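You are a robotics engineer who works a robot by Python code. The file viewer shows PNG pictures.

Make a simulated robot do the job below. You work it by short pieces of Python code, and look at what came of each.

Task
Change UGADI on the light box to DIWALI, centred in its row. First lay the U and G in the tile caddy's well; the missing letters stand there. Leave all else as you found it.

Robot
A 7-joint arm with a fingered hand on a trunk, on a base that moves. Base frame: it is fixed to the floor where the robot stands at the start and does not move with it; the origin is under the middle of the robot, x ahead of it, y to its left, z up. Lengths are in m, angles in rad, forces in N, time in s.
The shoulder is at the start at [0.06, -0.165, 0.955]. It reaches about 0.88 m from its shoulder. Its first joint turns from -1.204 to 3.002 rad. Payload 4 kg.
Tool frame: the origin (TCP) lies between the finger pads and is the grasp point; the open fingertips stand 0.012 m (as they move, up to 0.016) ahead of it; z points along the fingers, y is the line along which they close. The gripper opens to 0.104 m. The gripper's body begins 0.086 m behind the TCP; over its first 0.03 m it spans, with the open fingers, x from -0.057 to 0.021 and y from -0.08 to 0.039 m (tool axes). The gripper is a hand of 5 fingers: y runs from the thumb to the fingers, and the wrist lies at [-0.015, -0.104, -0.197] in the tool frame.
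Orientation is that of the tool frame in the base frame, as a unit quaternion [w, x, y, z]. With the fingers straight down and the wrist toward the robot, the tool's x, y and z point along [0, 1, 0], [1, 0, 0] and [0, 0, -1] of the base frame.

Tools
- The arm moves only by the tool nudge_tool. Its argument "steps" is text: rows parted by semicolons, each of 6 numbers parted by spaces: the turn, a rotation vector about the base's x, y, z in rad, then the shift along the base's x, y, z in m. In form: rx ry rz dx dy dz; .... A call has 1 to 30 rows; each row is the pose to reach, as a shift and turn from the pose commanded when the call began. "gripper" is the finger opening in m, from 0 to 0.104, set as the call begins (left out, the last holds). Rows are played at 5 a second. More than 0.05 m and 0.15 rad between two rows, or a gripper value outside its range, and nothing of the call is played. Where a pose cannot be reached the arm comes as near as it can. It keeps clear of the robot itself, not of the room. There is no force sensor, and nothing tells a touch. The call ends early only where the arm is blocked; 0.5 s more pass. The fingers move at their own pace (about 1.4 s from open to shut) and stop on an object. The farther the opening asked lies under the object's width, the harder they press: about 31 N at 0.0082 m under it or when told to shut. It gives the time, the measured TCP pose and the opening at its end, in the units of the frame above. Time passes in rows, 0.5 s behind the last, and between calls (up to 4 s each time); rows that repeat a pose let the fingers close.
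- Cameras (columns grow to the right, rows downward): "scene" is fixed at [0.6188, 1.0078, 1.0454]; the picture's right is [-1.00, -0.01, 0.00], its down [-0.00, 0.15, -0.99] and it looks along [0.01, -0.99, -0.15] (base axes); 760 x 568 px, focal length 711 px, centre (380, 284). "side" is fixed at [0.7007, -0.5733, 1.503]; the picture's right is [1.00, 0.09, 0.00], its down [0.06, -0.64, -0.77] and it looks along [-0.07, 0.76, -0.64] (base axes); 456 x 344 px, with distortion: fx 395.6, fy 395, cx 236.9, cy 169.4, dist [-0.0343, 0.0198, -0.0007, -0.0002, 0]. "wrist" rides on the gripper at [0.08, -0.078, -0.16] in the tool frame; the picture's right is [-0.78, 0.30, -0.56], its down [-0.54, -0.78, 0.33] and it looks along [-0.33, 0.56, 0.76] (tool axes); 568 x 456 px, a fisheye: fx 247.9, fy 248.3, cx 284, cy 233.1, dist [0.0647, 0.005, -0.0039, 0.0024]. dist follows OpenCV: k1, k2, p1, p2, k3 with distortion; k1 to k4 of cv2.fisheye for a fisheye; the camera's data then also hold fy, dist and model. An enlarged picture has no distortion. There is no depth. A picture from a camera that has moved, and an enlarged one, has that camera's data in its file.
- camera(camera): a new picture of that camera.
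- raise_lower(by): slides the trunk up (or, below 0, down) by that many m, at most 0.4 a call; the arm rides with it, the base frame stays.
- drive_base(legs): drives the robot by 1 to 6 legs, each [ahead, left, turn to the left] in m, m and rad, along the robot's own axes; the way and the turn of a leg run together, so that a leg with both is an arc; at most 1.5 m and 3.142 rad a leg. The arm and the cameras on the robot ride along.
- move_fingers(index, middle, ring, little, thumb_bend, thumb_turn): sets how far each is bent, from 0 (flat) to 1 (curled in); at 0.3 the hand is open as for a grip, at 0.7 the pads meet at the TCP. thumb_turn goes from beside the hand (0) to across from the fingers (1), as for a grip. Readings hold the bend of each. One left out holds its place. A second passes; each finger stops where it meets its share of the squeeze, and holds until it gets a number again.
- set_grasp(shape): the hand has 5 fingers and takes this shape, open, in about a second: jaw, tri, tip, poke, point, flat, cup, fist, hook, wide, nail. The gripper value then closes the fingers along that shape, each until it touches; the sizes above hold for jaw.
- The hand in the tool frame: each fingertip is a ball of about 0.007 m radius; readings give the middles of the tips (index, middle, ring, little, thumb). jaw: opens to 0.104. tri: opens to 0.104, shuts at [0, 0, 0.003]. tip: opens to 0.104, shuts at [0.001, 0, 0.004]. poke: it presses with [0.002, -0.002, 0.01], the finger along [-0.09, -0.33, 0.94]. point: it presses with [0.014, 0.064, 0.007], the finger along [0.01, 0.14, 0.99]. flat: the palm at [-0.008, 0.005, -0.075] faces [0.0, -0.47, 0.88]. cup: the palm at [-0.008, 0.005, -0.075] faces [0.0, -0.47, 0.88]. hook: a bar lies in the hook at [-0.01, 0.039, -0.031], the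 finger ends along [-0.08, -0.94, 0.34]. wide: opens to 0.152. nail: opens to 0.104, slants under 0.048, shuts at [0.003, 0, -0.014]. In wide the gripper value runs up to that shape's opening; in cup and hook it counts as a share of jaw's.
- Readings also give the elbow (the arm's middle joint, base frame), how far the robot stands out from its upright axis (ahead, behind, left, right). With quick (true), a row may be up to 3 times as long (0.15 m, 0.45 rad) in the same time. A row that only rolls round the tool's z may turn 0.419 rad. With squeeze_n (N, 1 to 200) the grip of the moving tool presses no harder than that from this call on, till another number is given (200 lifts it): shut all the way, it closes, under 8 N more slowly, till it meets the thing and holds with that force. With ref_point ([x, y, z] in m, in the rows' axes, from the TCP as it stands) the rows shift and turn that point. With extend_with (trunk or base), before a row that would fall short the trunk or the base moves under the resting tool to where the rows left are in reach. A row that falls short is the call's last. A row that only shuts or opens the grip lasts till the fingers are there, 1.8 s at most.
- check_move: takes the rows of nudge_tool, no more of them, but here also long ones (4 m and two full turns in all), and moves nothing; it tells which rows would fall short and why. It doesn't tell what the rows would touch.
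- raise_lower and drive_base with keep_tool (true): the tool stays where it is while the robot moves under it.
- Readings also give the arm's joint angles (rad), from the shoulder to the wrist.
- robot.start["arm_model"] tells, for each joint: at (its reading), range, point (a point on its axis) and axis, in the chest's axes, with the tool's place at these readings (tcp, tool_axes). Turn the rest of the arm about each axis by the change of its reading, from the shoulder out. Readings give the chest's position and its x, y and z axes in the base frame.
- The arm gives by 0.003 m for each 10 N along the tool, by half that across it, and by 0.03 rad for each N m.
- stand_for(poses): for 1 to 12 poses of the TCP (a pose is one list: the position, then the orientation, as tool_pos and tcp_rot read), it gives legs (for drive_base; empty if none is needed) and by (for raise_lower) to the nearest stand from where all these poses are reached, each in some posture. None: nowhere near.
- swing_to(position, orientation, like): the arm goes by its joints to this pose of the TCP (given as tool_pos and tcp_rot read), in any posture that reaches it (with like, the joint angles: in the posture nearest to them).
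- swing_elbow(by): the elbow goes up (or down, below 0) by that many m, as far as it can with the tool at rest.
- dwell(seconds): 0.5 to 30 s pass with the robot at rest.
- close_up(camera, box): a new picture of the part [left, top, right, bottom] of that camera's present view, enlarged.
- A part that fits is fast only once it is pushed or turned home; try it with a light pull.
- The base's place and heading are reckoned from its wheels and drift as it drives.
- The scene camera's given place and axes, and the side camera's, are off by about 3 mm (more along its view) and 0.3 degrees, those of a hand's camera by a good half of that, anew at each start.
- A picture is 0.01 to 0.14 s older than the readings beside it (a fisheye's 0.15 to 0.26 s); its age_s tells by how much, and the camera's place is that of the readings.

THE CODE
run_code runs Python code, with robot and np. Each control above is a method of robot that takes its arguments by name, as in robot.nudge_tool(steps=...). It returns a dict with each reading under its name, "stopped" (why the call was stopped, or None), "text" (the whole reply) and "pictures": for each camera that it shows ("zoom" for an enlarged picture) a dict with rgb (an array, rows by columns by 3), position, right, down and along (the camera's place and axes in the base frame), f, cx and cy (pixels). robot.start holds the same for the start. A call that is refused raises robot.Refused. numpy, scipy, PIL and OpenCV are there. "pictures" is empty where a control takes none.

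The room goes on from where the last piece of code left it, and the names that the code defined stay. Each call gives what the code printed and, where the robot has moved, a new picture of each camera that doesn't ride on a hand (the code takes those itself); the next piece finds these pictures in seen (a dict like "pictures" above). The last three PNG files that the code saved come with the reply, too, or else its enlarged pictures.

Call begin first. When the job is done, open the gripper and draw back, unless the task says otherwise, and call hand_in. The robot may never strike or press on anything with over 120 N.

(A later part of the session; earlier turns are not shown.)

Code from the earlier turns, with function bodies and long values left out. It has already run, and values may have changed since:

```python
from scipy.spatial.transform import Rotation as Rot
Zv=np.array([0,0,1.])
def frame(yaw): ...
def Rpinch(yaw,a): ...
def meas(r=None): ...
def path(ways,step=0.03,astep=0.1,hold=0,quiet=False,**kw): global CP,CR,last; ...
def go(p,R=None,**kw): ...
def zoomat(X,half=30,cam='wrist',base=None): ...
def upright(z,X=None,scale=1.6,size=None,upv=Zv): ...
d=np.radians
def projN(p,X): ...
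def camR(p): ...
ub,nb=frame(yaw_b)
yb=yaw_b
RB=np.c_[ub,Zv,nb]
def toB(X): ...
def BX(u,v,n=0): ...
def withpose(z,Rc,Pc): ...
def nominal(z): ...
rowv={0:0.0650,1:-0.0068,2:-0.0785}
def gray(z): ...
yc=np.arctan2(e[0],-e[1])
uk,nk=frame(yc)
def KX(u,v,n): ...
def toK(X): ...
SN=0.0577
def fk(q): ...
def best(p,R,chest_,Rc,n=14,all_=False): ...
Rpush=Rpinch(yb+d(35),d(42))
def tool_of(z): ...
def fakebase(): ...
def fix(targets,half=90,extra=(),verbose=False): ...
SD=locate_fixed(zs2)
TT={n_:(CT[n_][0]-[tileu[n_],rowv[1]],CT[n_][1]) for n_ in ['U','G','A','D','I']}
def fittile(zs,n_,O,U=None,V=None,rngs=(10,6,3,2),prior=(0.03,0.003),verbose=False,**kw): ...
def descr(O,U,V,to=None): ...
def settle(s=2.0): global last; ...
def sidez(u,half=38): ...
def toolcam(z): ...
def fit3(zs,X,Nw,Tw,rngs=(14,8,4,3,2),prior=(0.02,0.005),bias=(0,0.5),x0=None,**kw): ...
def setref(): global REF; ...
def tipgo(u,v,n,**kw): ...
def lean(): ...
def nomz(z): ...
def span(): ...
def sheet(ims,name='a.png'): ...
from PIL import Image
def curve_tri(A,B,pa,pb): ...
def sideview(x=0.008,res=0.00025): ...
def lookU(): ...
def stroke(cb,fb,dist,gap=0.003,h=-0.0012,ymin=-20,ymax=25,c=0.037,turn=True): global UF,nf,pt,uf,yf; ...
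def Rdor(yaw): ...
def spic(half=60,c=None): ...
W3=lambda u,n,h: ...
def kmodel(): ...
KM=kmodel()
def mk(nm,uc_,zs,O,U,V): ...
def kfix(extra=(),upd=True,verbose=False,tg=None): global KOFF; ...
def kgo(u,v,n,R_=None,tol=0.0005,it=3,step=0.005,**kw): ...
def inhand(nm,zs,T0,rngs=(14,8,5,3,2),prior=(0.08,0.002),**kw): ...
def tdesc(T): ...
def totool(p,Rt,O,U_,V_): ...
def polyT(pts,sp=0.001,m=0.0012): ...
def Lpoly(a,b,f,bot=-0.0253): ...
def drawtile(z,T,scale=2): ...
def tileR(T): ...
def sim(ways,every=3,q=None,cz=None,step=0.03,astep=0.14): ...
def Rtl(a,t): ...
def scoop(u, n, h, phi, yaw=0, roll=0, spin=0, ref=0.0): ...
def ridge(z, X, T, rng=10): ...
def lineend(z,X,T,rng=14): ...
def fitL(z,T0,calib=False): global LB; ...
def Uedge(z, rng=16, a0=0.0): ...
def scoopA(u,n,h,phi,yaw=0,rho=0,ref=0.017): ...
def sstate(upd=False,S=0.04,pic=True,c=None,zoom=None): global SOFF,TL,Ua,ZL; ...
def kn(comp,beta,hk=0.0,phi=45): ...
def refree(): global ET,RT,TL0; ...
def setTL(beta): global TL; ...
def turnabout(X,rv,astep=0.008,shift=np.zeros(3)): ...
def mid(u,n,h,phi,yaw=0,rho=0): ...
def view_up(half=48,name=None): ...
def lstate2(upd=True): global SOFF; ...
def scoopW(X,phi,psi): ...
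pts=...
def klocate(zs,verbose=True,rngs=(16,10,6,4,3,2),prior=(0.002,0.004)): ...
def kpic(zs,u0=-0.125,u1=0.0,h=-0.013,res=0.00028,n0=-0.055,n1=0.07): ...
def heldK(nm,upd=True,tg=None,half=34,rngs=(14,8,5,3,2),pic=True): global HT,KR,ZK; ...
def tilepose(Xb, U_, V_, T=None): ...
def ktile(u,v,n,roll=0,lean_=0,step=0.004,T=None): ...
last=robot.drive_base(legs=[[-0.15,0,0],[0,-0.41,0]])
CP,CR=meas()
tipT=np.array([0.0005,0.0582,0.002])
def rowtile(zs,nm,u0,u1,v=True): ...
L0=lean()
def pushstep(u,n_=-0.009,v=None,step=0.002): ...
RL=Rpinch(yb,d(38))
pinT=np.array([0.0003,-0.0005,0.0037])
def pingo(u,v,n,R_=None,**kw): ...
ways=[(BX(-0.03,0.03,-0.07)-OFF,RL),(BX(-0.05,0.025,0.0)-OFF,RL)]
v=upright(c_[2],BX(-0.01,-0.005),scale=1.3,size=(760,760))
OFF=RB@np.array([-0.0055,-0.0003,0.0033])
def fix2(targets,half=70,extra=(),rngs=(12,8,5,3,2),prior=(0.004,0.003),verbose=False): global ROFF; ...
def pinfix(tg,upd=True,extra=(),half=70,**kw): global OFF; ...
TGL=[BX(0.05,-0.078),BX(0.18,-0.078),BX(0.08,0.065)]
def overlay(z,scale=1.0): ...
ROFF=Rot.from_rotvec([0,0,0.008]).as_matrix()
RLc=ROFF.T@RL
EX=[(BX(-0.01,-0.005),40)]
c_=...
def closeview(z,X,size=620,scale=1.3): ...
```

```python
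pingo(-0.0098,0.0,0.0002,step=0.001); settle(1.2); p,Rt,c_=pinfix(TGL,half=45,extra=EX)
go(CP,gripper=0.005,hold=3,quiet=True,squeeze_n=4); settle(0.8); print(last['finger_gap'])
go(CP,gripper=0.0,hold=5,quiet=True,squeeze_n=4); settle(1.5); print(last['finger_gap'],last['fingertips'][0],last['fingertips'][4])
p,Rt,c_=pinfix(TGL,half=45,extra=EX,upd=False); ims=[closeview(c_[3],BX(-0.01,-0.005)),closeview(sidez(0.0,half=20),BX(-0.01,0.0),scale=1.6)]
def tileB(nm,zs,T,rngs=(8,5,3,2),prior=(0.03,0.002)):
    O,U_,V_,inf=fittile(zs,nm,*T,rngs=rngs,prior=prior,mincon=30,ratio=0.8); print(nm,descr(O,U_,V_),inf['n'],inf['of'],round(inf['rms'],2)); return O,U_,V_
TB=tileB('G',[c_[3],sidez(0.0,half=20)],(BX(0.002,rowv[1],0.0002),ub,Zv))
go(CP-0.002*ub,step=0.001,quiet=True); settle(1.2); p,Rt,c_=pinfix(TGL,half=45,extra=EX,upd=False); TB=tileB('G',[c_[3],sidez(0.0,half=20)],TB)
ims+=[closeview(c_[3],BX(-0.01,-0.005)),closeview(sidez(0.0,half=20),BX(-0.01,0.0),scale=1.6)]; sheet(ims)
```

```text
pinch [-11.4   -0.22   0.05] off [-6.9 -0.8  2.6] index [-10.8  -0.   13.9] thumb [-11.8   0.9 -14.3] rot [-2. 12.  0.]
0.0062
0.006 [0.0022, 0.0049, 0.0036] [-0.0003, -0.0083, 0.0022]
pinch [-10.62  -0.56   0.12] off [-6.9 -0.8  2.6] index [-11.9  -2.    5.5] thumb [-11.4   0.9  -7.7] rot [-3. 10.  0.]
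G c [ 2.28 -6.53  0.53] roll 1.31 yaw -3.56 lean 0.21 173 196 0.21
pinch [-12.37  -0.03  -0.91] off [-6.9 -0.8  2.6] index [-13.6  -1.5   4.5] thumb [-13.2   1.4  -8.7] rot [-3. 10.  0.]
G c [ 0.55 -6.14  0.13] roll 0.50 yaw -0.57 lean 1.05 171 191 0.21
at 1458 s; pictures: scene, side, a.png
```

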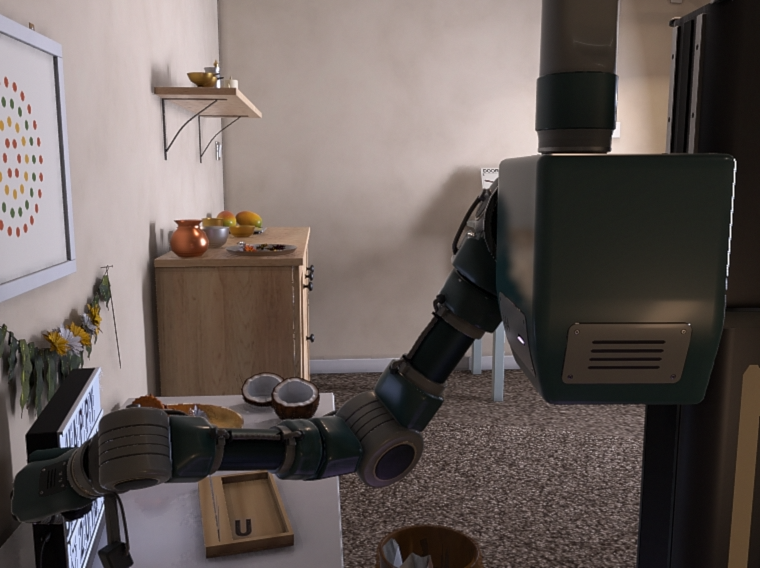

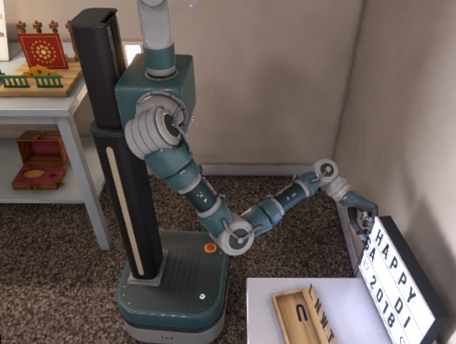

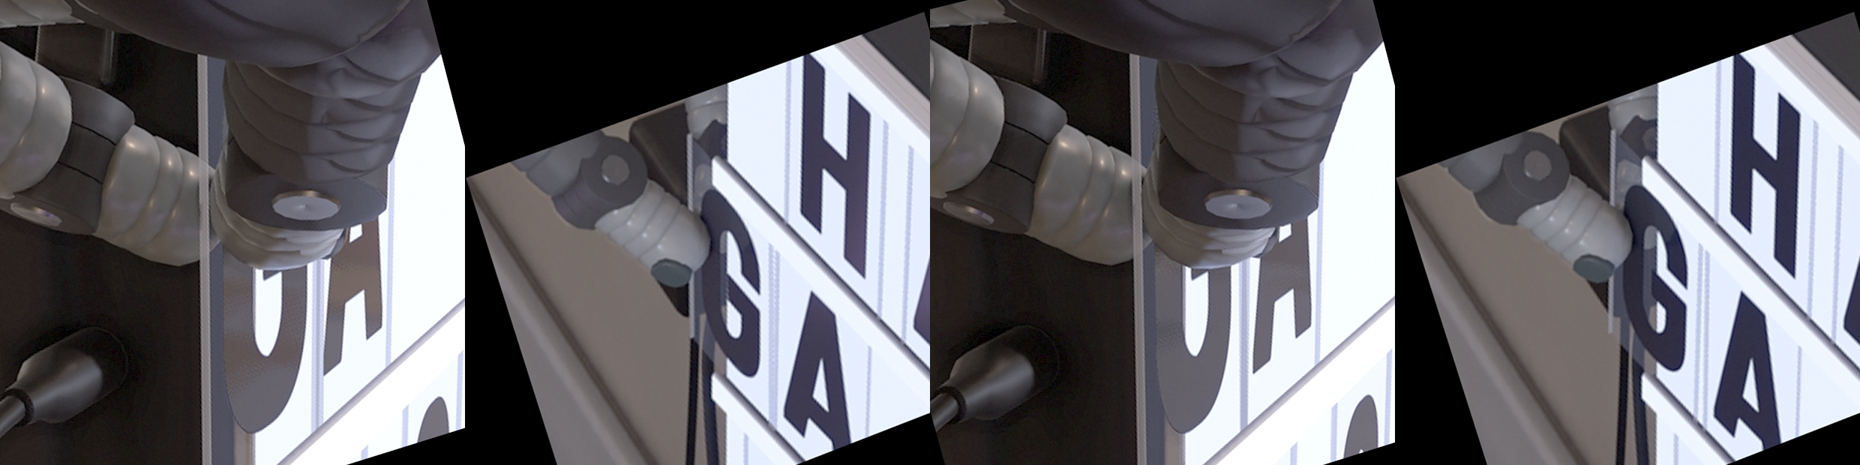

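```python
go(CP,gripper=0.008,hold=4,quiet=True); settle(1.5); print(last['finger_gap'],last['fingertips'][0],last['fingertips'][4])
p,Rt,c_=pinfix(TGL,half=45,extra=EX); TB=tileB('G',[c_[3],sidez(0.0,half=20)],TB); ims=[closeview(c_[3],BX(-0.01,-0.005))]
for k in range(2):
    pingo(-0.0100,0.0,0.0006,step=0.001); settle(1.2); p,Rt,c_=pinfix(TGL,half=45,extra=EX)
    if toB(p+Rt@pinT)[0]>-0.0105: break
ims.append(closeview(c_[3],BX(-0.01,-0.005)))
go(CP,gripper=0.0,hold=6,quiet=True,squeeze_n=3); settle(1.5); print(last['finger_gap'],last['fingertips'][0],last['fingertips'][4])
p,Rt,c_=pinfix(TGL,half=45,extra=EX,upd=False); TB=tileB('G',[c_[3],sidez(0.0,half=20)],TB)
ims+=[closeview(c_[3],BX(-0.01,-0.005)),closeview(sidez(0.0,half=20),BX(-0.01,0.0),scale=1.6)]; sheet(ims)
```

```text
0.0077 [0.0026, 0.0063, 0.0027] [-0.0003, -0.0088, 0.0015]
pinch [-12.34  -0.06  -0.93] off [-5.8 -0.6  1.7] index [-14.6  -1.3   5.9] thumb [-13.7   1.8  -9.2] rot [-3. 10.  0.]
G c [ 0.61 -6.36  0.03] roll -0.27 yaw 0.21 lean 1.04 169 189 0.21
pinch [-10.5    0.65   0.9 ] off [-6.3  0.   2. ] index [-12.7  -0.6   7.7] thumb [-11.2   2.1  -7.2] rot [-2. 10. -0.]
0.0 [0.002, 0.0027, 0.0044] [0.0002, -0.0084, 0.0026]
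pinch [-10.59   0.69   1.05] off [-6.3  0.   2. ] index [-11.1  -1.1   4.2] thumb [-11.4   1.5  -6.8] rot [-2. 10. -0.]
G c [-1.95 -6.61  0.07] roll 3.89 yaw 0.16 lean 1.12 136 155 0.24
at 1466 s; pictures: scene, side, a.png
```

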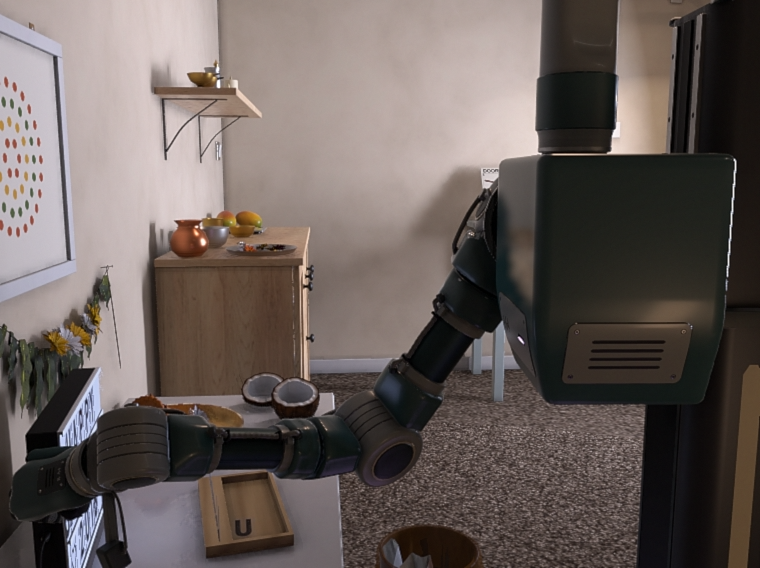

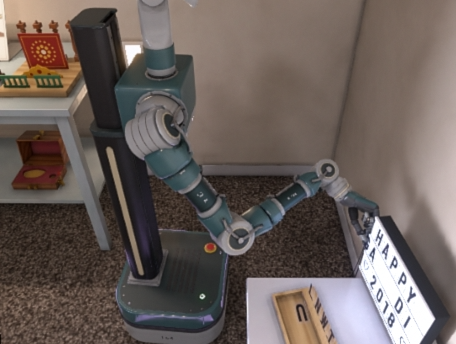

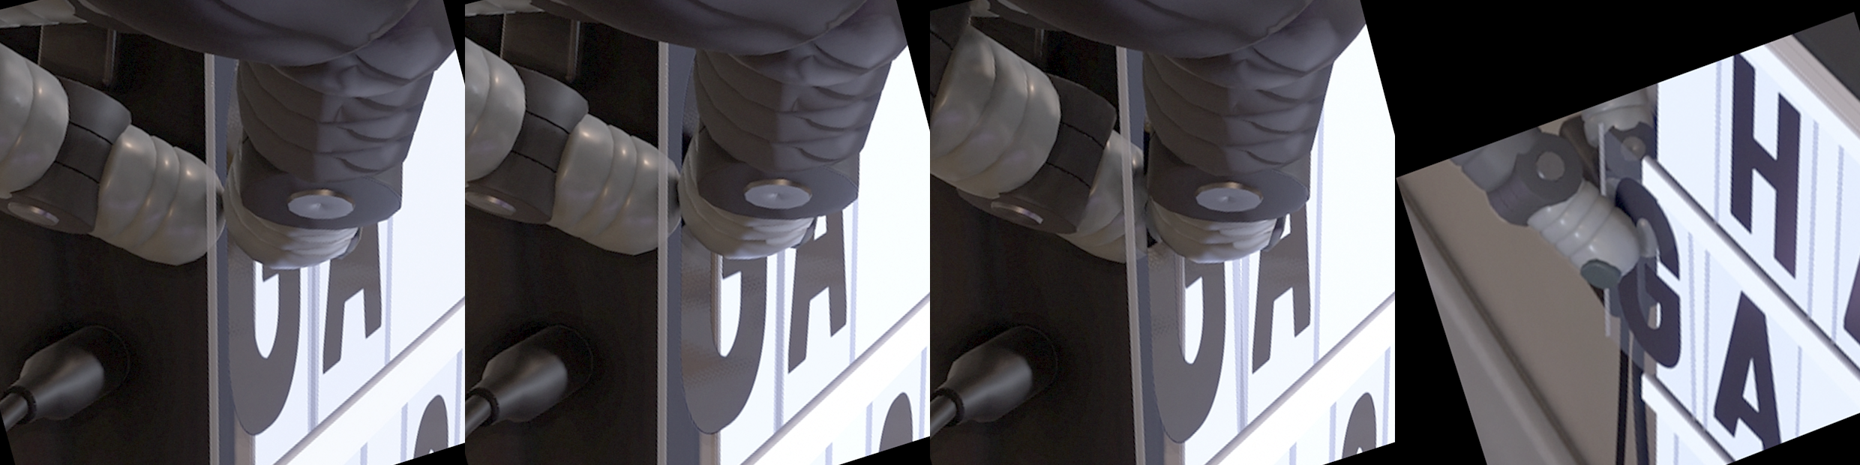

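```python
ims=[]
HT=totool(p,Rt,*TB); print(tdesc(HT))
for du in (0.008,0.012,0.012):
    go(CP-du*ub,step=0.002,quiet=True); settle(1.2); pm,Rm=meas()
    p,Rt,c_=pinfix(TGL,half=45,extra=[(pm+Rm@HT[0]+OFF,42)],upd=False); zs_=withpose(zoomat(p+Rt@HT[0],half=20,cam='side'),*SD)
    ims+=[closeview(c_[3],p+Rt@HT[0],scale=1.1),closeview(zs_,p+Rt@HT[0],scale=1.6)]; print(last['fingertips'][0],last['fingertips'][4])
sheet(ims)
```

```text
O [ 0.74 -1.48 15.  ]  U [-0.668  0.001  0.744] V [-0.744  0.017 -0.668]
pinch [-18.45   0.21   1.18] off [-6.3  0.   2. ] index [-19.6  -1.4   4.6] thumb [-19.2   1.   -6.7] rot [-3. 10.  0.]
[0.0023, 0.0029, 0.0038] [0.0002, -0.0084, 0.0026]
pinch [-31.35  -0.75   1.25] off [-6.3  0.   2. ] index [-32.5  -2.4   4.6] thumb [-32.1   0.   -6.6] rot [-3. 10.  0.]
[0.0023, 0.0029, 0.0038] [0.0002, -0.0084, 0.0026]
pinch [-43.23  -0.21   0.91] off [-6.3  0.   2. ] index [-44.4  -1.9   4.3] thumb [-44.    0.6  -7. ] rot [-3. 10. -0.]
[0.0023, 0.0029, 0.0038] [0.0002, -0.0084, 0.0026]
at 1473 s; pictures: scene, side, a.png
```

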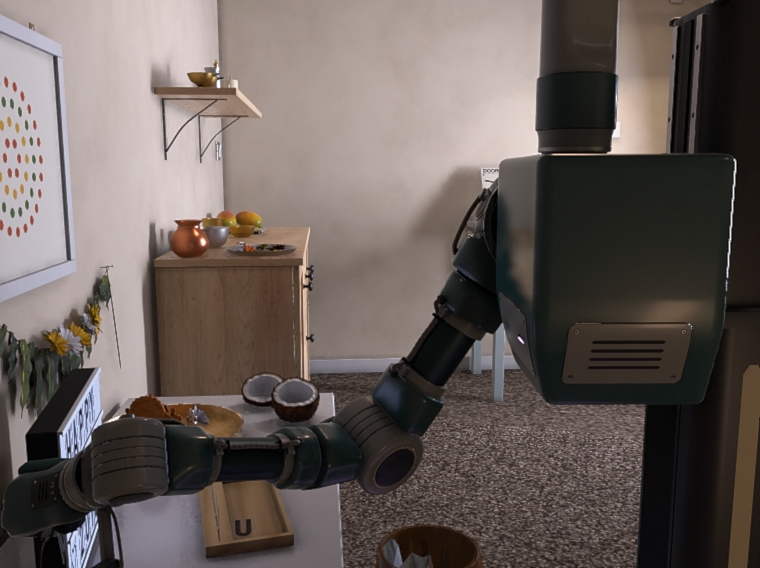

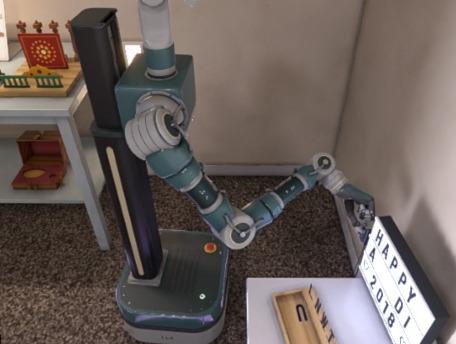

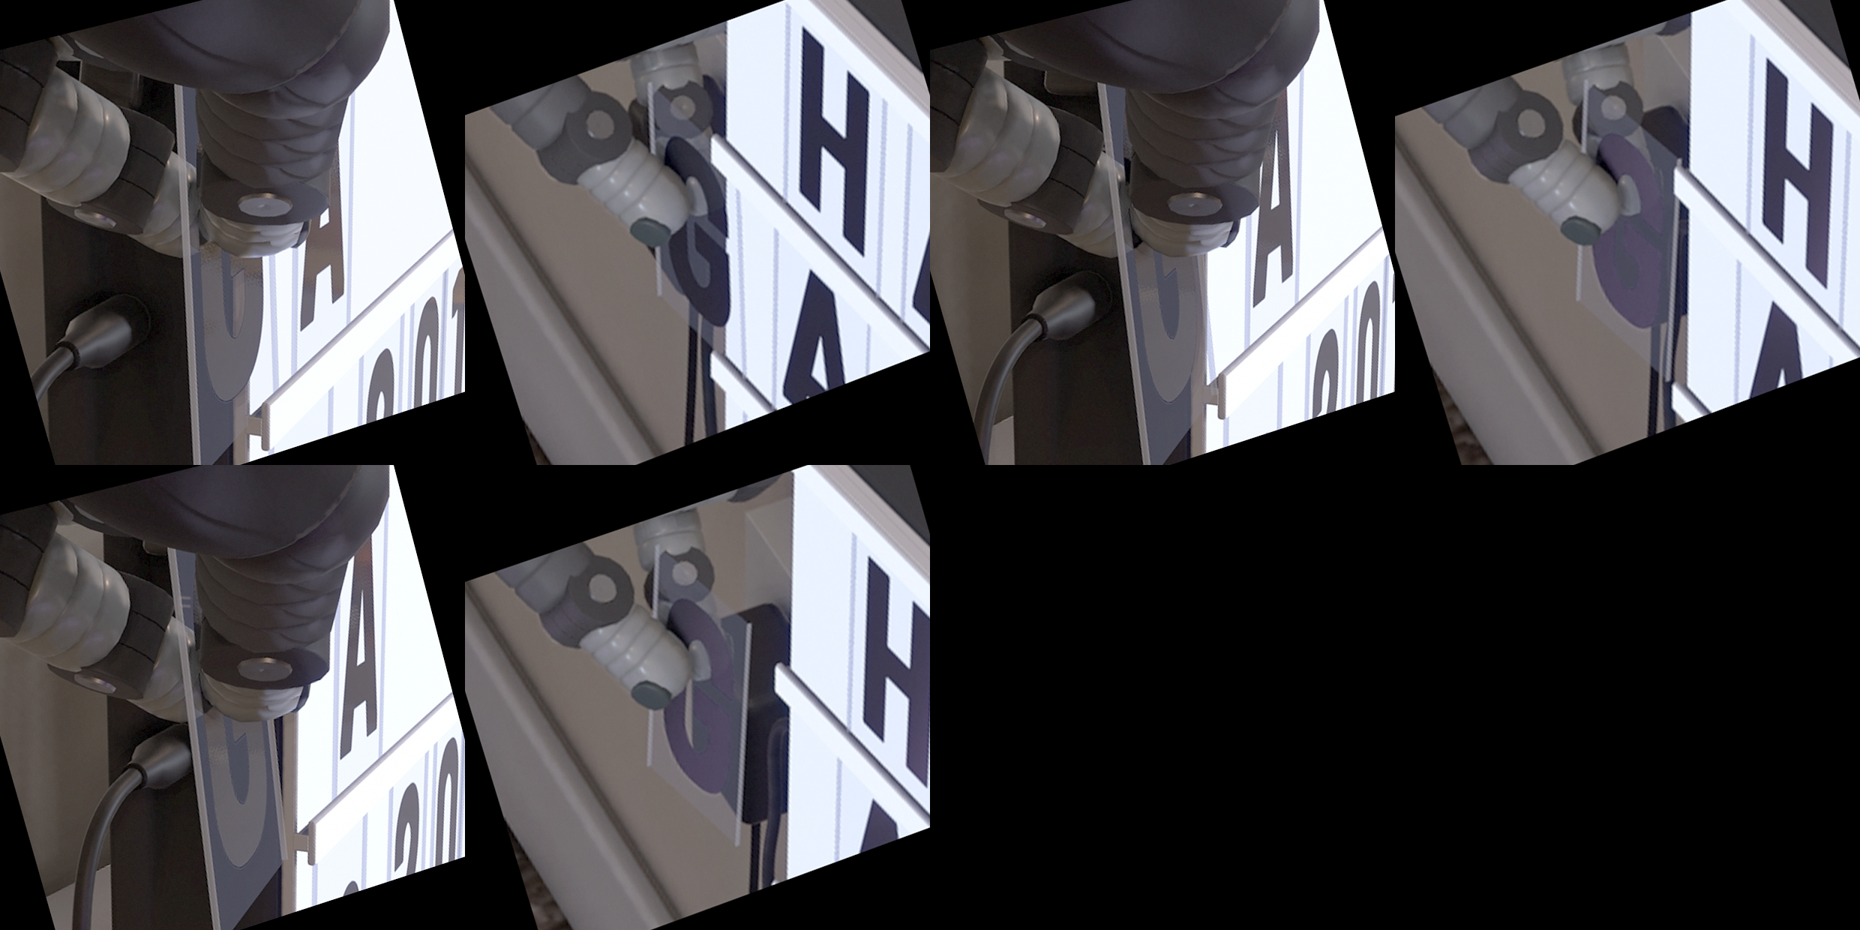

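```python
ways=[(BX(-0.05,0.03,-0.06)-OFF,CR),(BX(0.0,0.07,-0.12)-OFF,CR),(BX(0.07,0.08,-0.16)-OFF,Rpinch(yb,d(55)))]
sim(ways,every=4); path(ways,step=0.015); settle(1.5); pm,Rm=meas()
z=nomz(zoomat(pm+Rm@HT[0],half=45,base=fakebase())); Image.fromarray(drawtile(z,HT,1)).save('a.png')
def layaxes(s,psi=0):
    u_,n_=frame(yc+d(psi)); return np.cos(d(s))*n_-np.sin(d(s))*Zv,-u_
U_,V_=layaxes(55); p_,R_=tilepose(KX(0.043,0.06,0.03)-0.017*U_-0.033*V_,U_,V_); print(R_.round(2))
rows=sim([(p_,R_)],every=2)
```

```text
0 [ 0.48  0.09 -0.71  1.57 -0.62 -1.52  0.06] el [0.61 0.13 0.69] wr [0.85 0.34 0.77]
4 [ 0.35  0.24 -0.67  1.97 -0.59 -1.68 -0.07] el [0.57 0.08 0.68] wr [0.77 0.29 0.81]
8 [ 0.21  0.43 -0.24  2.24 -0.09 -1.67 -0.14] el [0.53 0.01 0.69] wr [0.75 0.14 0.88]
at [0.8698 0.0694 0.7046] err mm [-1.2 -0.7 -0.4] rot [ 0.001 -0.002 -0.003] gap 0.0 q [0.197, 0.421, -0.241, 2.246, -0.099, -1.669, -0.147] chest z 0.9872
[[-0.16 -0.79  0.59]
 [-0.83 -0.22 -0.52]
 [ 0.54 -0.57 -0.62]]
0 [ 0.21  0.47 -0.24  2.23  0.   -1.67 -0.25] el [ 0.52 -0.    0.69] wr [0.75 0.13 0.88]
2 [ 0.23  0.57 -0.24  2.19  0.19 -1.67 -0.44] el [ 0.53 -0.03  0.71] wr [0.76 0.11 0.88]
4 [ 0.26  0.66 -0.27  2.15  0.35 -1.68 -0.64] el [ 0.53 -0.06  0.73] wr [0.77 0.1  0.87]
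6 [ 0.3   0.73 -0.32  2.09  0.48 -1.69 -0.85] el [ 0.54 -0.08  0.75] wr [0.78 0.09 0.87]
8 [ 0.34  0.8  -0.39  2.04  0.58 -1.71 -1.07] el [ 0.54 -0.09  0.76] wr [0.79 0.08 0.86]
10 [ 0.39  0.85 -0.48  1.99  0.64 -1.74 -1.29] el [ 0.55 -0.1   0.78] wr [0.81 0.07 0.85]
12 [ 0.44  0.88 -0.57  1.94  0.68 -1.78 -1.52] el [ 0.55 -0.11  0.79] wr [0.81 0.07 0.84]
14 [ 0.49  0.91 -0.67  1.9   0.68 -1.81 -1.75] el [ 0.56 -0.12  0.8 ] wr [0.82 0.07 0.83]
16 [ 0.53  0.94 -0.77  1.87  0.66 -1.83 -1.97] el [ 0.56 -0.12  0.81] wr [0.82 0.07 0.81]
18 [ 0.56  0.97 -0.87  1.84  0.62 -1.85 -2.2 ] el [ 0.56 -0.13  0.82] wr [0.82 0.07 0.79]
19 [ 0.58  0.98 -0.93  1.83  0.59 -1.85 -2.31] el [ 0.56 -0.13  0.82] wr [0.82 0.06 0.78]
at 1479 s; pictures: scene, side, a.png
```

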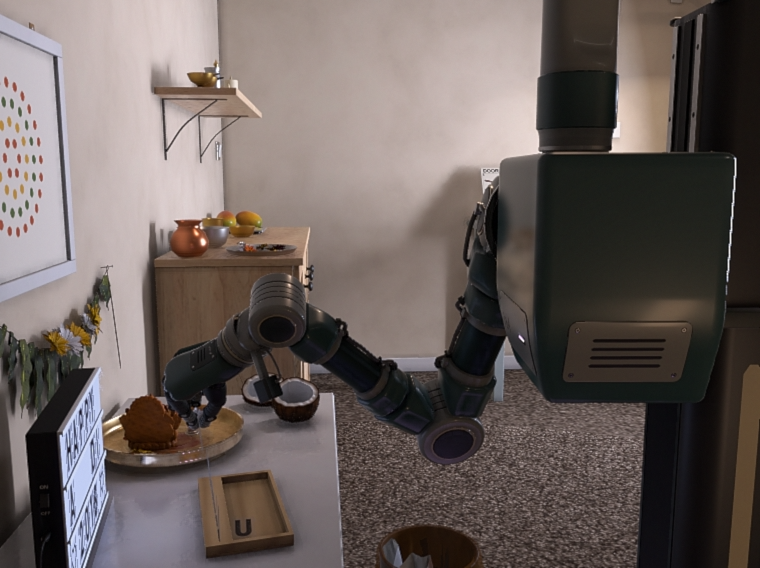

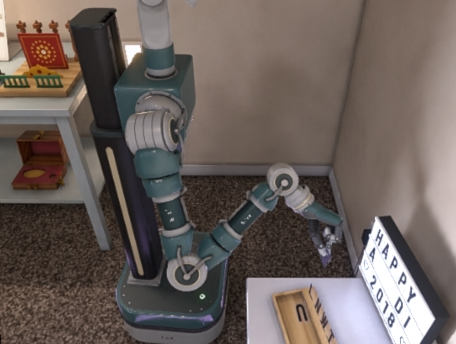

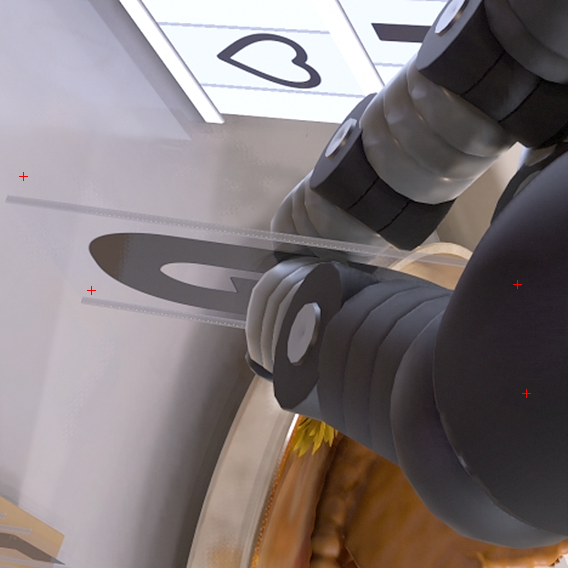

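```python
def searchheld(nm,z,T,amp=(14,12,6),st=2.0):
    zz=toolcam(z); g=gray(zz); P,N=TT[nm]; P,N=P[::2],N[::2]; O,U_,V_=T; Nn=np.cross(U_,V_); piv=pinT-Nn*((pinT-O)@Nn); best_=(-1e9,)
    H,W=g.shape
    for a in np.arange(-amp[0],amp[0]+.1,st):
      for b in np.arange(-amp[1],amp[1]+.1,st):
        for c in np.arange(-amp[2],amp[2]+.1,st):
            Rm=Rot.from_rotvec(d(a)*U_+d(b)*V_+d(c)*Nn).as_matrix(); O2,U2,V2=piv+Rm@(O-piv),Rm@U_,Rm@V_
            X=O2+P[:,:1]*U2+P[:,1:]*V2; Nw=N[:,:1]*U2+N[:,1:]*V2
            A=projN(zz,X+0.0012*Nw).astype(int);B=projN(zz,X-0.0012*Nw).astype(int); A=np.clip(A,0,[W-1,H-1]);B=np.clip(B,0,[W-1,H-1])
            s=np.clip(g[A[:,1],A[:,0]]-g[B[:,1],B[:,0]],-40,60).mean()
            if s>best_[0]: best_=(s,(a,b,c),(O2,U2,V2))
    print('search',round(best_[0],1),best_[1]); return best_[2]
T_=searchheld('G',z,HT); HT,inf=inhand('G',[z],T_,rngs=(8,5,3,2),prior=(0.05,0.001)); print(tdesc(HT),inf['n'],inf['of'],round(inf['rms'],2))
im0=drawtile(z,HT,1)
KOFF=OFF.copy()
def laypose(u,v,n,s):
    U_,V_=layaxes(s); p_,R_=tilepose(KX(u,v,n)-0.017*U_-0.033*V_,U_,V_); return p_-KOFF,R_
ways=[laypose(0.043,0.075,0.025,55)]; sim(ways,every=8)
path(ways,step=0.015,astep=0.08); settle(1.5)
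TGK=[(KX(0.0,0,0.03),70),(KX(0.08,0,0.02),70)]
im1=heldK('G',tg=TGK,half=42,rngs=(8,5,3,2)); Image.fromarray(np.hstack([im0,im1,ZK[1]['rgb']])).save('a.png')
```

```text
search 26.8 (np.float64(-6.0), np.float64(4.0), np.float64(-4.0))
O [ 1.48 -1.84 14.65]  U [-0.665  0.055  0.745] V [-0.739  0.096 -0.667] 117 119 0.14
0 [ 0.21  0.47 -0.24  2.23  0.   -1.67 -0.24] el [ 0.52 -0.    0.69] wr [0.75 0.13 0.88]
8 [ 0.32  0.81 -0.35  2.06  0.59 -1.7  -1.05] el [ 0.54 -0.1   0.77] wr [0.79 0.07 0.87]
16 [ 0.5   0.97 -0.69  1.9   0.71 -1.82 -1.94] el [ 0.55 -0.13  0.82] wr [0.82 0.05 0.83]
19 [ 0.55  1.02 -0.84  1.87  0.65 -1.84 -2.27] el [ 0.55 -0.14  0.83] wr [0.81 0.05 0.8 ]
at [ 0.8415 -0.0809  0.6216] err mm [-0.8 -0.4 -1.3] rot [-0.003  0.004 -0.001] gap 0.0 q [0.55, 1.025, -0.852, 1.873, 0.653, -1.836, -2.265] chest z 0.9871
tool K [ 28.59 102.79  10.53] rot [-3.8  1.6  1.4] n 123 136 0.3 KOFF [ 1.4 10.4  6.6]
  tile c [39.25 96.43 17.09] roll -47.16 yaw 32.54 lean -0.60 corners [array([ 72.18, 110.82,   7.78]), array([72.31, 82.83, 27.09])] 102 102 0.19 | in hand [ 1.7 -2.2 13.8]
at 1488 s; pictures: scene, side, a.png
```

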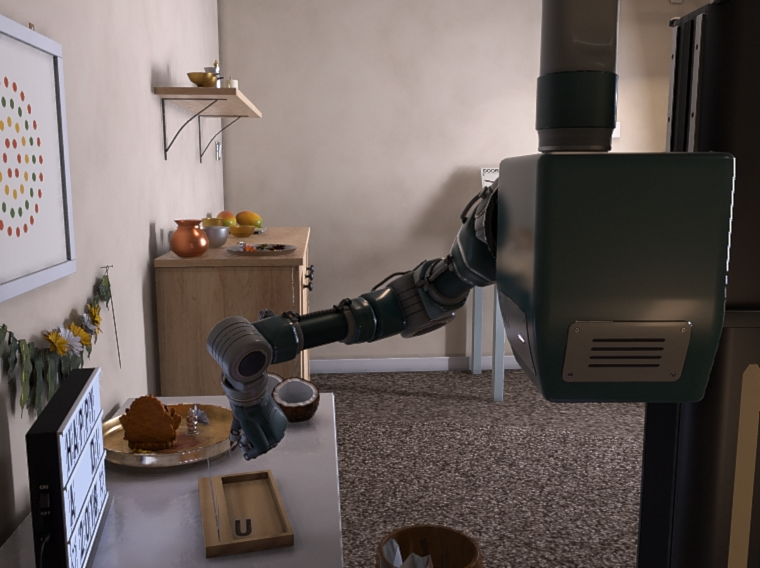

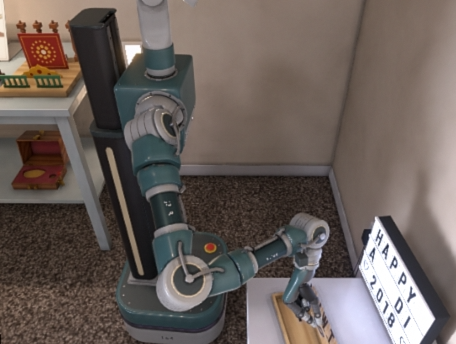

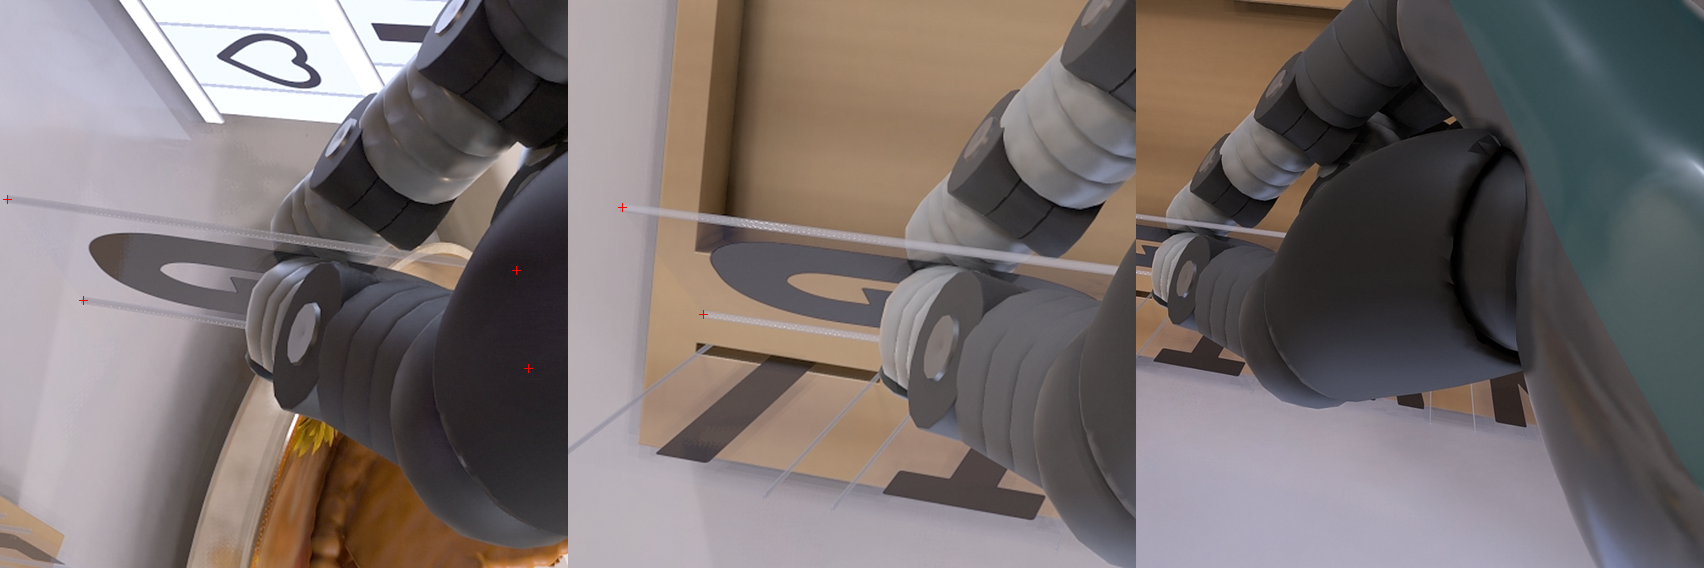

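```python
KOFF=OFF.copy()
TGK=[(KX(0.09,0,0.035),45),(KX(0.09,0,-0.025),50),(KX(0.0,0,-0.035),50)]
def kover(z):
    im=np.asarray(z['rgb']).astype(np.uint8).copy()
    for a,b in projN(z,KM[0]):
        if 1<=a<im.shape[1]-1 and 1<=b<im.shape[0]-1: im[int(b)-1:int(b)+1,int(a)-1:int(a)+1]=(255,0,0)
    return im
p,Rt,zc=kfix(tg=TGK,verbose=True); ims=[kover(z) for z in zc]
def leadedge():
    O,U_,V_=p+Rt@HT[0],Rt@HT[1],Rt@HT[2]; print('lead',[(toK(O+0.017*U_+b*V_)*1e3).round(1) for b in (-0.033,0.033)])
leadedge()
go(*laypose(0.043,0.02,0.028,55),step=0.008,quiet=True); settle(1.5); p,Rt,zc=kfix(tg=TGK,verbose=True); leadedge(); ims.append(kover(zc[0]))
sheet(ims)
```

```text
kfit 60 61 0.12 x [-0.67  2.3  -4.25 -4.43  1.05 11.45] sd [2.36 2.74 0.84 0.07 0.08 0.34]
tool K [36.45 85.17 12.16] rot [-2.7  2.   3.7] n 60 61 0.12 KOFF [  5.2   3.3 -11. ]
lead [array([80.1, 65.2, 28.8]), array([14.1, 64.5, 28. ])]
kfit 121 131 0.16 x [ -0.09   0.75  -2.51   3.04  -5.2  -10.89] sd [1.28 1.08 0.39 0.02 0.05 0.08]
tool K [27.49 52.04 12.53] rot [-1.8 -2.8  2.4] n 121 131 0.16 KOFF [4.6 8.2 0.7]
lead [array([71.2, 31.8, 28.9]), array([ 5.2, 31.7, 28.8])]
at 1491 s; pictures: scene, side, a.png
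```

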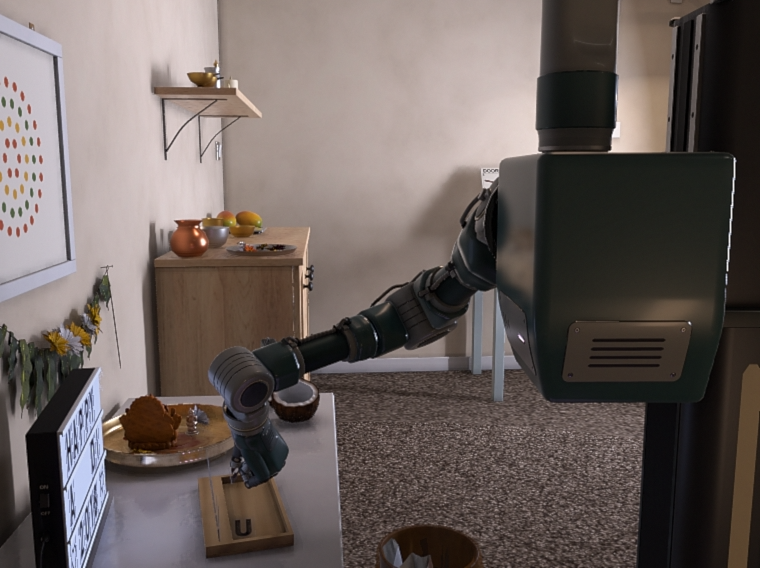

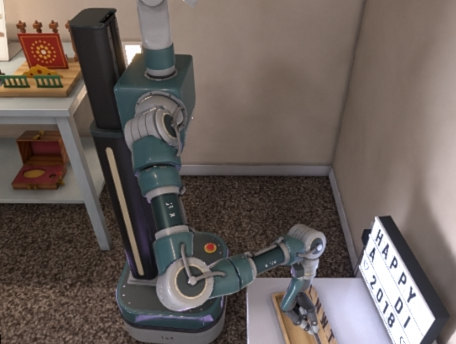

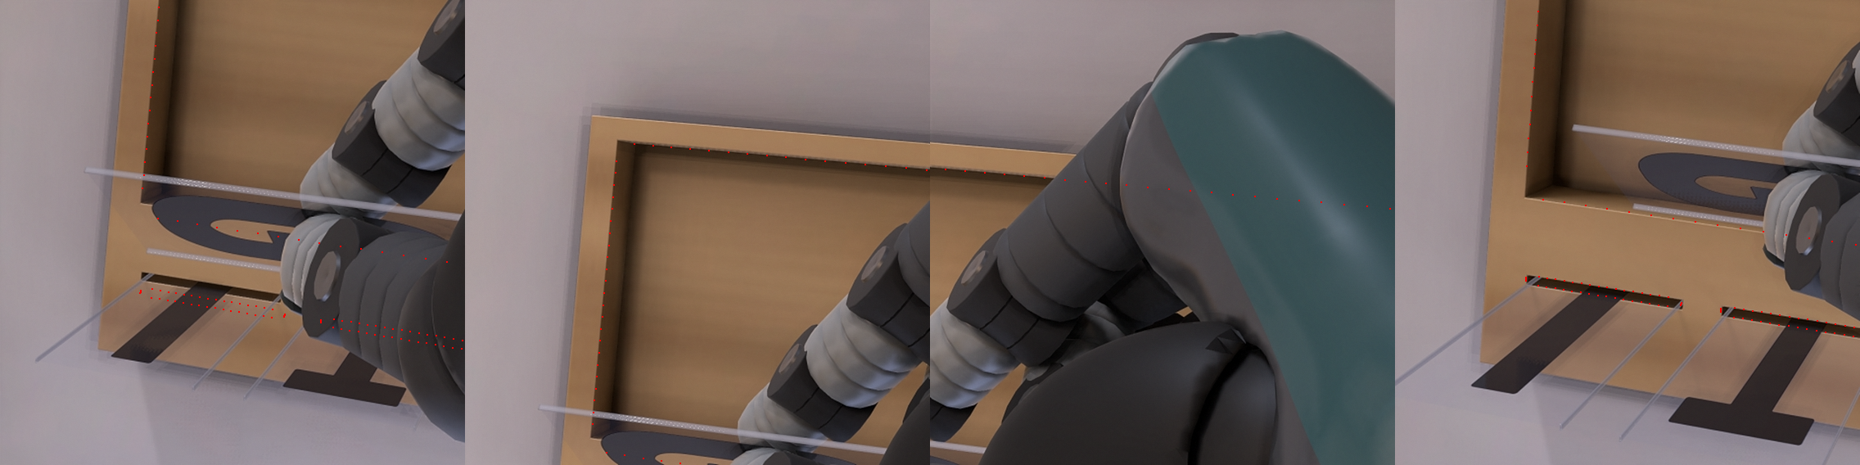

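```python
def klocate(zs,verbose=True,rngs=(8,5,3,2),prior=(0.002,0.003),amp=0.005):
    X,Nw,Tw=KM; bst=(-1e9,None)
    for a in np.arange(-amp,amp+1e-6,0.0005):
        for b in np.arange(-amp,amp+1e-6,0.0005):
            s=0; t=a*uk+b*nk
            for z in zs:
                g=gray(z);H,W=g.shape; A=projN(z,X+t+0.0007*Nw).astype(int);B=projN(z,X+t-0.0007*Nw).astype(int)
                ok=(A[:,0]>=0)&(A[:,0]<W)&(A[:,1]>=0)&(A[:,1]<H)&(B[:,0]>=0)&(B[:,0]<W)&(B[:,1]>=0)&(B[:,1]<H)
                s+=np.clip(g[A[ok,1],A[ok,0]]-g[B[ok,1],B[ok,0]],-30,50).sum()
            if s>bst[0]: bst=(s,t)
    zs=[withpose(z,camR(z),z['position']-bst[1]) for z in zs]
    Rm,t,info=fit3(zs,*KM,rngs=rngs,prior=prior,mincon=12,ratio=0.88)
    if verbose: print('kfit',info['n'],info['of'],round(info['rms'],2),'coarse',(bst[1]*1e3).round(1),'x',(info['x'][:6]*1e3).round(2))
    return [withpose(z,Rm.T@camR(z),Rm.T@(z['position']-t)) for z in zs],info
ims=[]
for v in (0.002,-0.0105):
    go(*laypose(0.043,v,0.030,55),step=0.004,quiet=True); settle(1.2); p,Rt,zc=kfix(tg=TGK,verbose=True); leadedge(); ims.append(kover(zc[0]))
go(CP,gripper=0.014,hold=5,quiet=True); settle(1); p,Rt,zc=kfix(tg=TGK); ims.append(zc[0]['rgb']); print(last['finger_gap'])
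U_,V_=layaxes(40); go(CP-0.022*U_,step=0.002,quiet=True); settle(1); p,Rt,zc=kfix(tg=TGK); ims.append(zc[0]['rgb'])
sheet(ims)
```

```text
kfit 112 123 0.16 coarse [-0.  -1.6  0. ] x [-1.54  2.61 -2.56  0.27  0.17  0.13]
tool K [32.4  22.56 13.53] rot [-0.4 -3.2  2.9] n 112 123 0.16 KOFF [4.4 8.1 0.9]
lead [array([76. ,  2.3, 30. ]), array([10. ,  2.2, 29.8])]
kfit 109 121 0.16 coarse [ 2.  -1.5  0. ] x [ 1.23  1.38 -2.58  0.63  0.56  0.27]
tool K [31.68  9.24 13.14] rot [-2.8 -2.1  2.1] n 109 121 0.16 KOFF [3.6 8.5 0.2]
lead [array([ 75.4, -11. ,  29.5]), array([  9.4, -11.2,  29.4])]
tool K [31.71  9.27 13.17] rot [-2.1 -1.8  2.3] n 108 120 0.18 KOFF [3.6 8.5 0.3]
0.0152
tool K [33.13 21.91 -2.34] rot [-1.9 -3.3  2.3] n 117 125 0.2 KOFF [ 5.3  7.5 -1.2]
at 1503 s; pictures: scene, side, a.png
```

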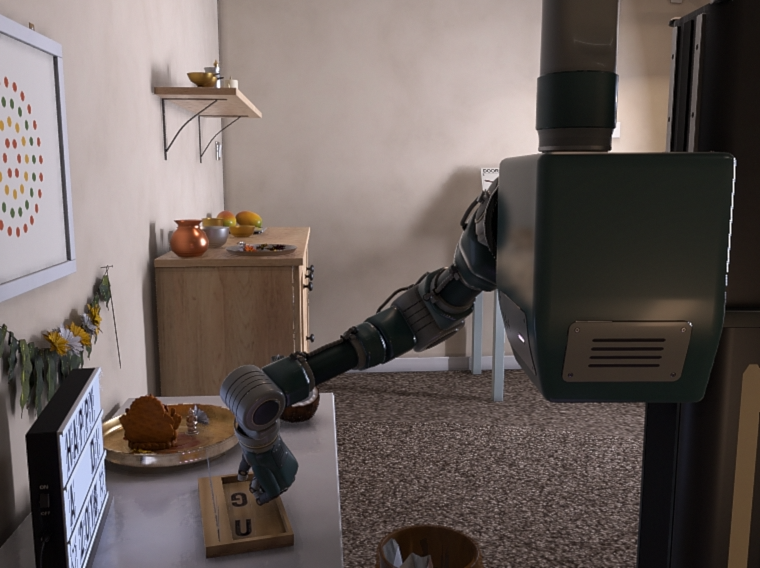

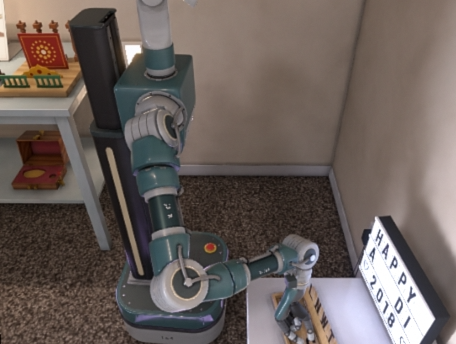

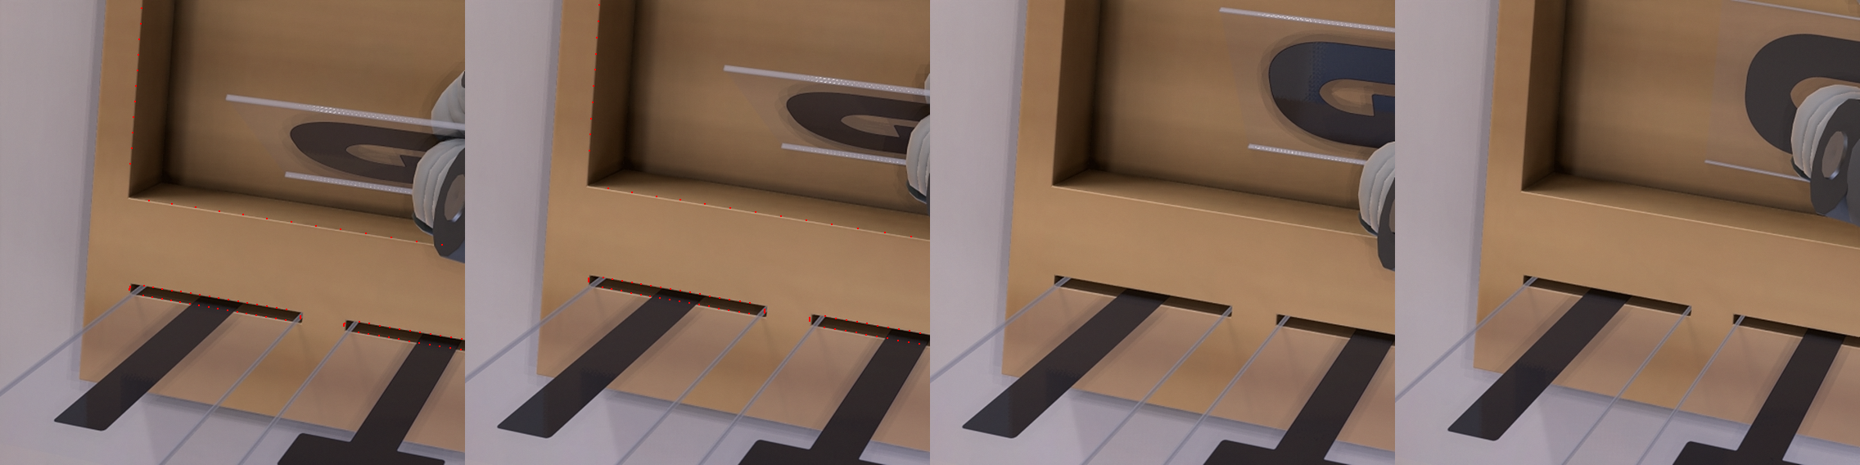

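```python
go(CP+0.10*Zv-0.01*nk,step=0.01,quiet=True)
ways=[(np.array([0.80,-0.05,0.74]),Rpinch(yb,d(70)))]; sim(ways,every=8); path(ways,step=0.02,astep=0.1)
RR_=Rpinch(yb,d(125)); RKr=Rpinch(yc,d(125))
poses={'L':(KX(-0.0897+0.012,0.027,SN),RKr),'W':(KX(0.012,0.027,SN),RKr),'I':(KX(0.0897+0.012,0.027,SN),RKr),'pre':(BX(0.335,0,0),RR_),'in':(BX(0.305,0,0),RR_),'push0':(BX(0.30,-0.007,-0.009)-Rpush@tipT,Rpush),'push1':(BX(0.25,-0.007,-0.009)-Rpush@tipT,Rpush)}
for bx,by,cz in [(0.385,0.16,0.8),(0.385,0.16,0.9),(0.39,0.12,0.86),(0.39,0.12,0.95)]:
    print(bx,by,cz)
    for k,(p_,R_) in poses.items():
        s,q=best(p_,R_,np.array([bx,by,cz]),np.eye(3),n=10)
        if q is not None: pp,RR,pts,_=fk(q)
        print('  ',k,round(s,2),None if q is None else (q.round(2),(pts[3]+[bx,by,cz]).round(2)))
```

```text
0 [ 0.5   1.11 -0.74  1.98  0.77 -1.86 -2.13] el [ 0.53 -0.15  0.85] wr [0.79 0.03 0.84]
8 [ 0.29  1.15 -0.3   2.03  1.04 -1.65 -1.24] el [ 0.5  -0.16  0.85] wr [ 0.78 -0.01  0.9 ]
16 [-0.15  1.05  0.27  2.22  0.9  -1.44 -0.33] el [ 0.44 -0.15  0.82] wr [ 0.71 -0.03  0.93]
19 [-0.18  0.89  0.37  2.32  0.72 -1.48 -0.01] el [ 0.42 -0.12  0.78] wr [ 0.69 -0.02  0.93]
at [ 0.7985 -0.0502  0.7397] err mm [-1.5 -0.2 -0.3] rot [0.004 0.006 0.003] gap 0.0153 q [-0.182, 0.885, 0.374, 2.325, 0.717, -1.491, -0.012] chest z 0.9885
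0.385 0.16 0.8
   L 0.46 (array([ 0.49,  1.06, -0.57,  2.05,  1.39, -0.93,  0.57]), array([ 0.54, -0.3 ,  0.65]))
   W 0.67 (array([ 0.3 ,  0.88, -0.11,  1.85,  1.47, -1.24,  0.24]), array([ 0.53, -0.27,  0.6 ]))
   I 0.65 (array([ 0.38,  0.9 , -0.04,  1.57,  1.57, -1.36, -0.01]), array([ 0.54, -0.27,  0.61]))
   pre 0.28 (array([ 1.23,  0.33,  0.52,  0.63,  0.46, -1.67, -0.44]), array([ 0.75, -0.12,  0.71]))
   in 0.47 (array([ 1.13,  0.62, -0.41,  0.82,  1.39, -1.41, -0.14]), array([ 0.7, -0.2,  0.7]))
   push0 0.63 (array([ 0.82,  1.05, -0.71,  1.81,  0.75, -0.95, -0.46]), array([ 0.59, -0.29,  0.69]))
   push1 0.61 (array([ 0.99,  1.05, -0.95,  1.9 ,  0.65, -0.99, -0.24]), array([ 0.6 , -0.29,  0.71]))
0.385 0.16 0.9
   L 0.6 (array([ 0.44,  1.04, -0.77,  1.92,  1.35, -0.69,  0.43]), array([ 0.53, -0.29,  0.74]))
   W 0.8 (array([ 0.18,  0.78, -0.14,  1.71,  1.41, -1.12,  0.03]), array([ 0.51, -0.24,  0.66]))
   I 0.76 (array([ 0.28,  0.79, -0.06,  1.44,  1.52, -1.25, -0.2 ]), array([ 0.53, -0.25,  0.68]))
   pre 0.13 (array([ 1.14,  0.34,  0.56,  0.48,  0.48, -1.5 , -0.59]), array([ 0.74, -0.13,  0.78]))
   in 0.37 (array([ 1.11,  0.7 , -0.87,  0.72,  1.82, -1.13, -0.31]), array([ 0.69, -0.21,  0.79]))
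   push0 0.79 (array([ 0.43,  0.77, -0.33,  1.73,  0.56, -0.9 , -0.71]), array([ 0.56, -0.24,  0.68]))
   push1 0.69 (array([ 0.71,  0.97, -0.86,  1.82,  0.43, -0.84, -0.21]), array([ 0.59, -0.28,  0.75]))
0.39 0.12 0.86
   L 0.48 (array([ 0.55,  1.01, -0.82,  2.03,  1.21, -0.77,  0.67]), array([ 0.56, -0.32,  0.7 ]))
   W 0.66 (array([ 0.23,  0.79, -0.19,  1.86,  1.33, -1.15,  0.23]), array([ 0.52, -0.28,  0.63]))
   I 0.77 (array([ 0.28,  0.83, -0.09,  1.62,  1.49, -1.23, -0.02]), array([ 0.53, -0.29,  0.64]))
   pre 0.45 (array([ 1.03,  0.59, -0.38,  0.8 ,  1.38, -1.33, -0.2 ]), array([ 0.7 , -0.23,  0.73]))
   in 0.6 (array([ 1.09,  0.73, -0.8 ,  0.95,  1.7 , -1.13, -0.09]), array([ 0.69, -0.26,  0.75]))
   push0 0.68 (array([ 0.78,  1.  , -0.84,  1.83,  0.54, -0.89, -0.28]), array([ 0.6 , -0.32,  0.73]))
   push1 0.61 (array([ 0.91,  0.97, -1.03,  1.91,  0.44, -0.97, -0.09]), array([ 0.62, -0.32,  0.74]))
0.39 0.12 0.95
   L 0.65 (array([ 0.14,  0.64, -0.38,  1.86,  1.08, -0.95,  0.29]), array([ 0.51, -0.24,  0.68]))
   W 0.82 (array([ 0.15,  0.7 , -0.23,  1.69,  1.31, -1.02,  0.03]), array([ 0.51, -0.26,  0.69]))
   I 0.85 (array([ 0.22,  0.71, -0.11,  1.45,  1.45, -1.15, -0.22]), array([ 0.53, -0.27,  0.7 ]))
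   pre 0.26 (array([ 1.08,  0.64, -0.92,  0.61,  1.9 , -1.06, -0.42]), array([ 0.7 , -0.23,  0.83]))
   in 0.44 (array([ 0.89,  0.52, -0.36,  0.79,  1.36, -1.2 , -0.28]), array([ 0.69, -0.21,  0.78]))
   push0 0.77 (array([ 0.37,  0.66, -0.37,  1.71,  0.39, -0.86, -0.65]), array([ 0.56, -0.25,  0.7 ]))
   push1 0.72 (array([ 0.77,  0.92, -1.09,  1.79,  0.23, -0.82,  0.03]), array([ 0.61, -0.3 ,  0.8 ]))
at 1512 s; pictures: scene, side
```

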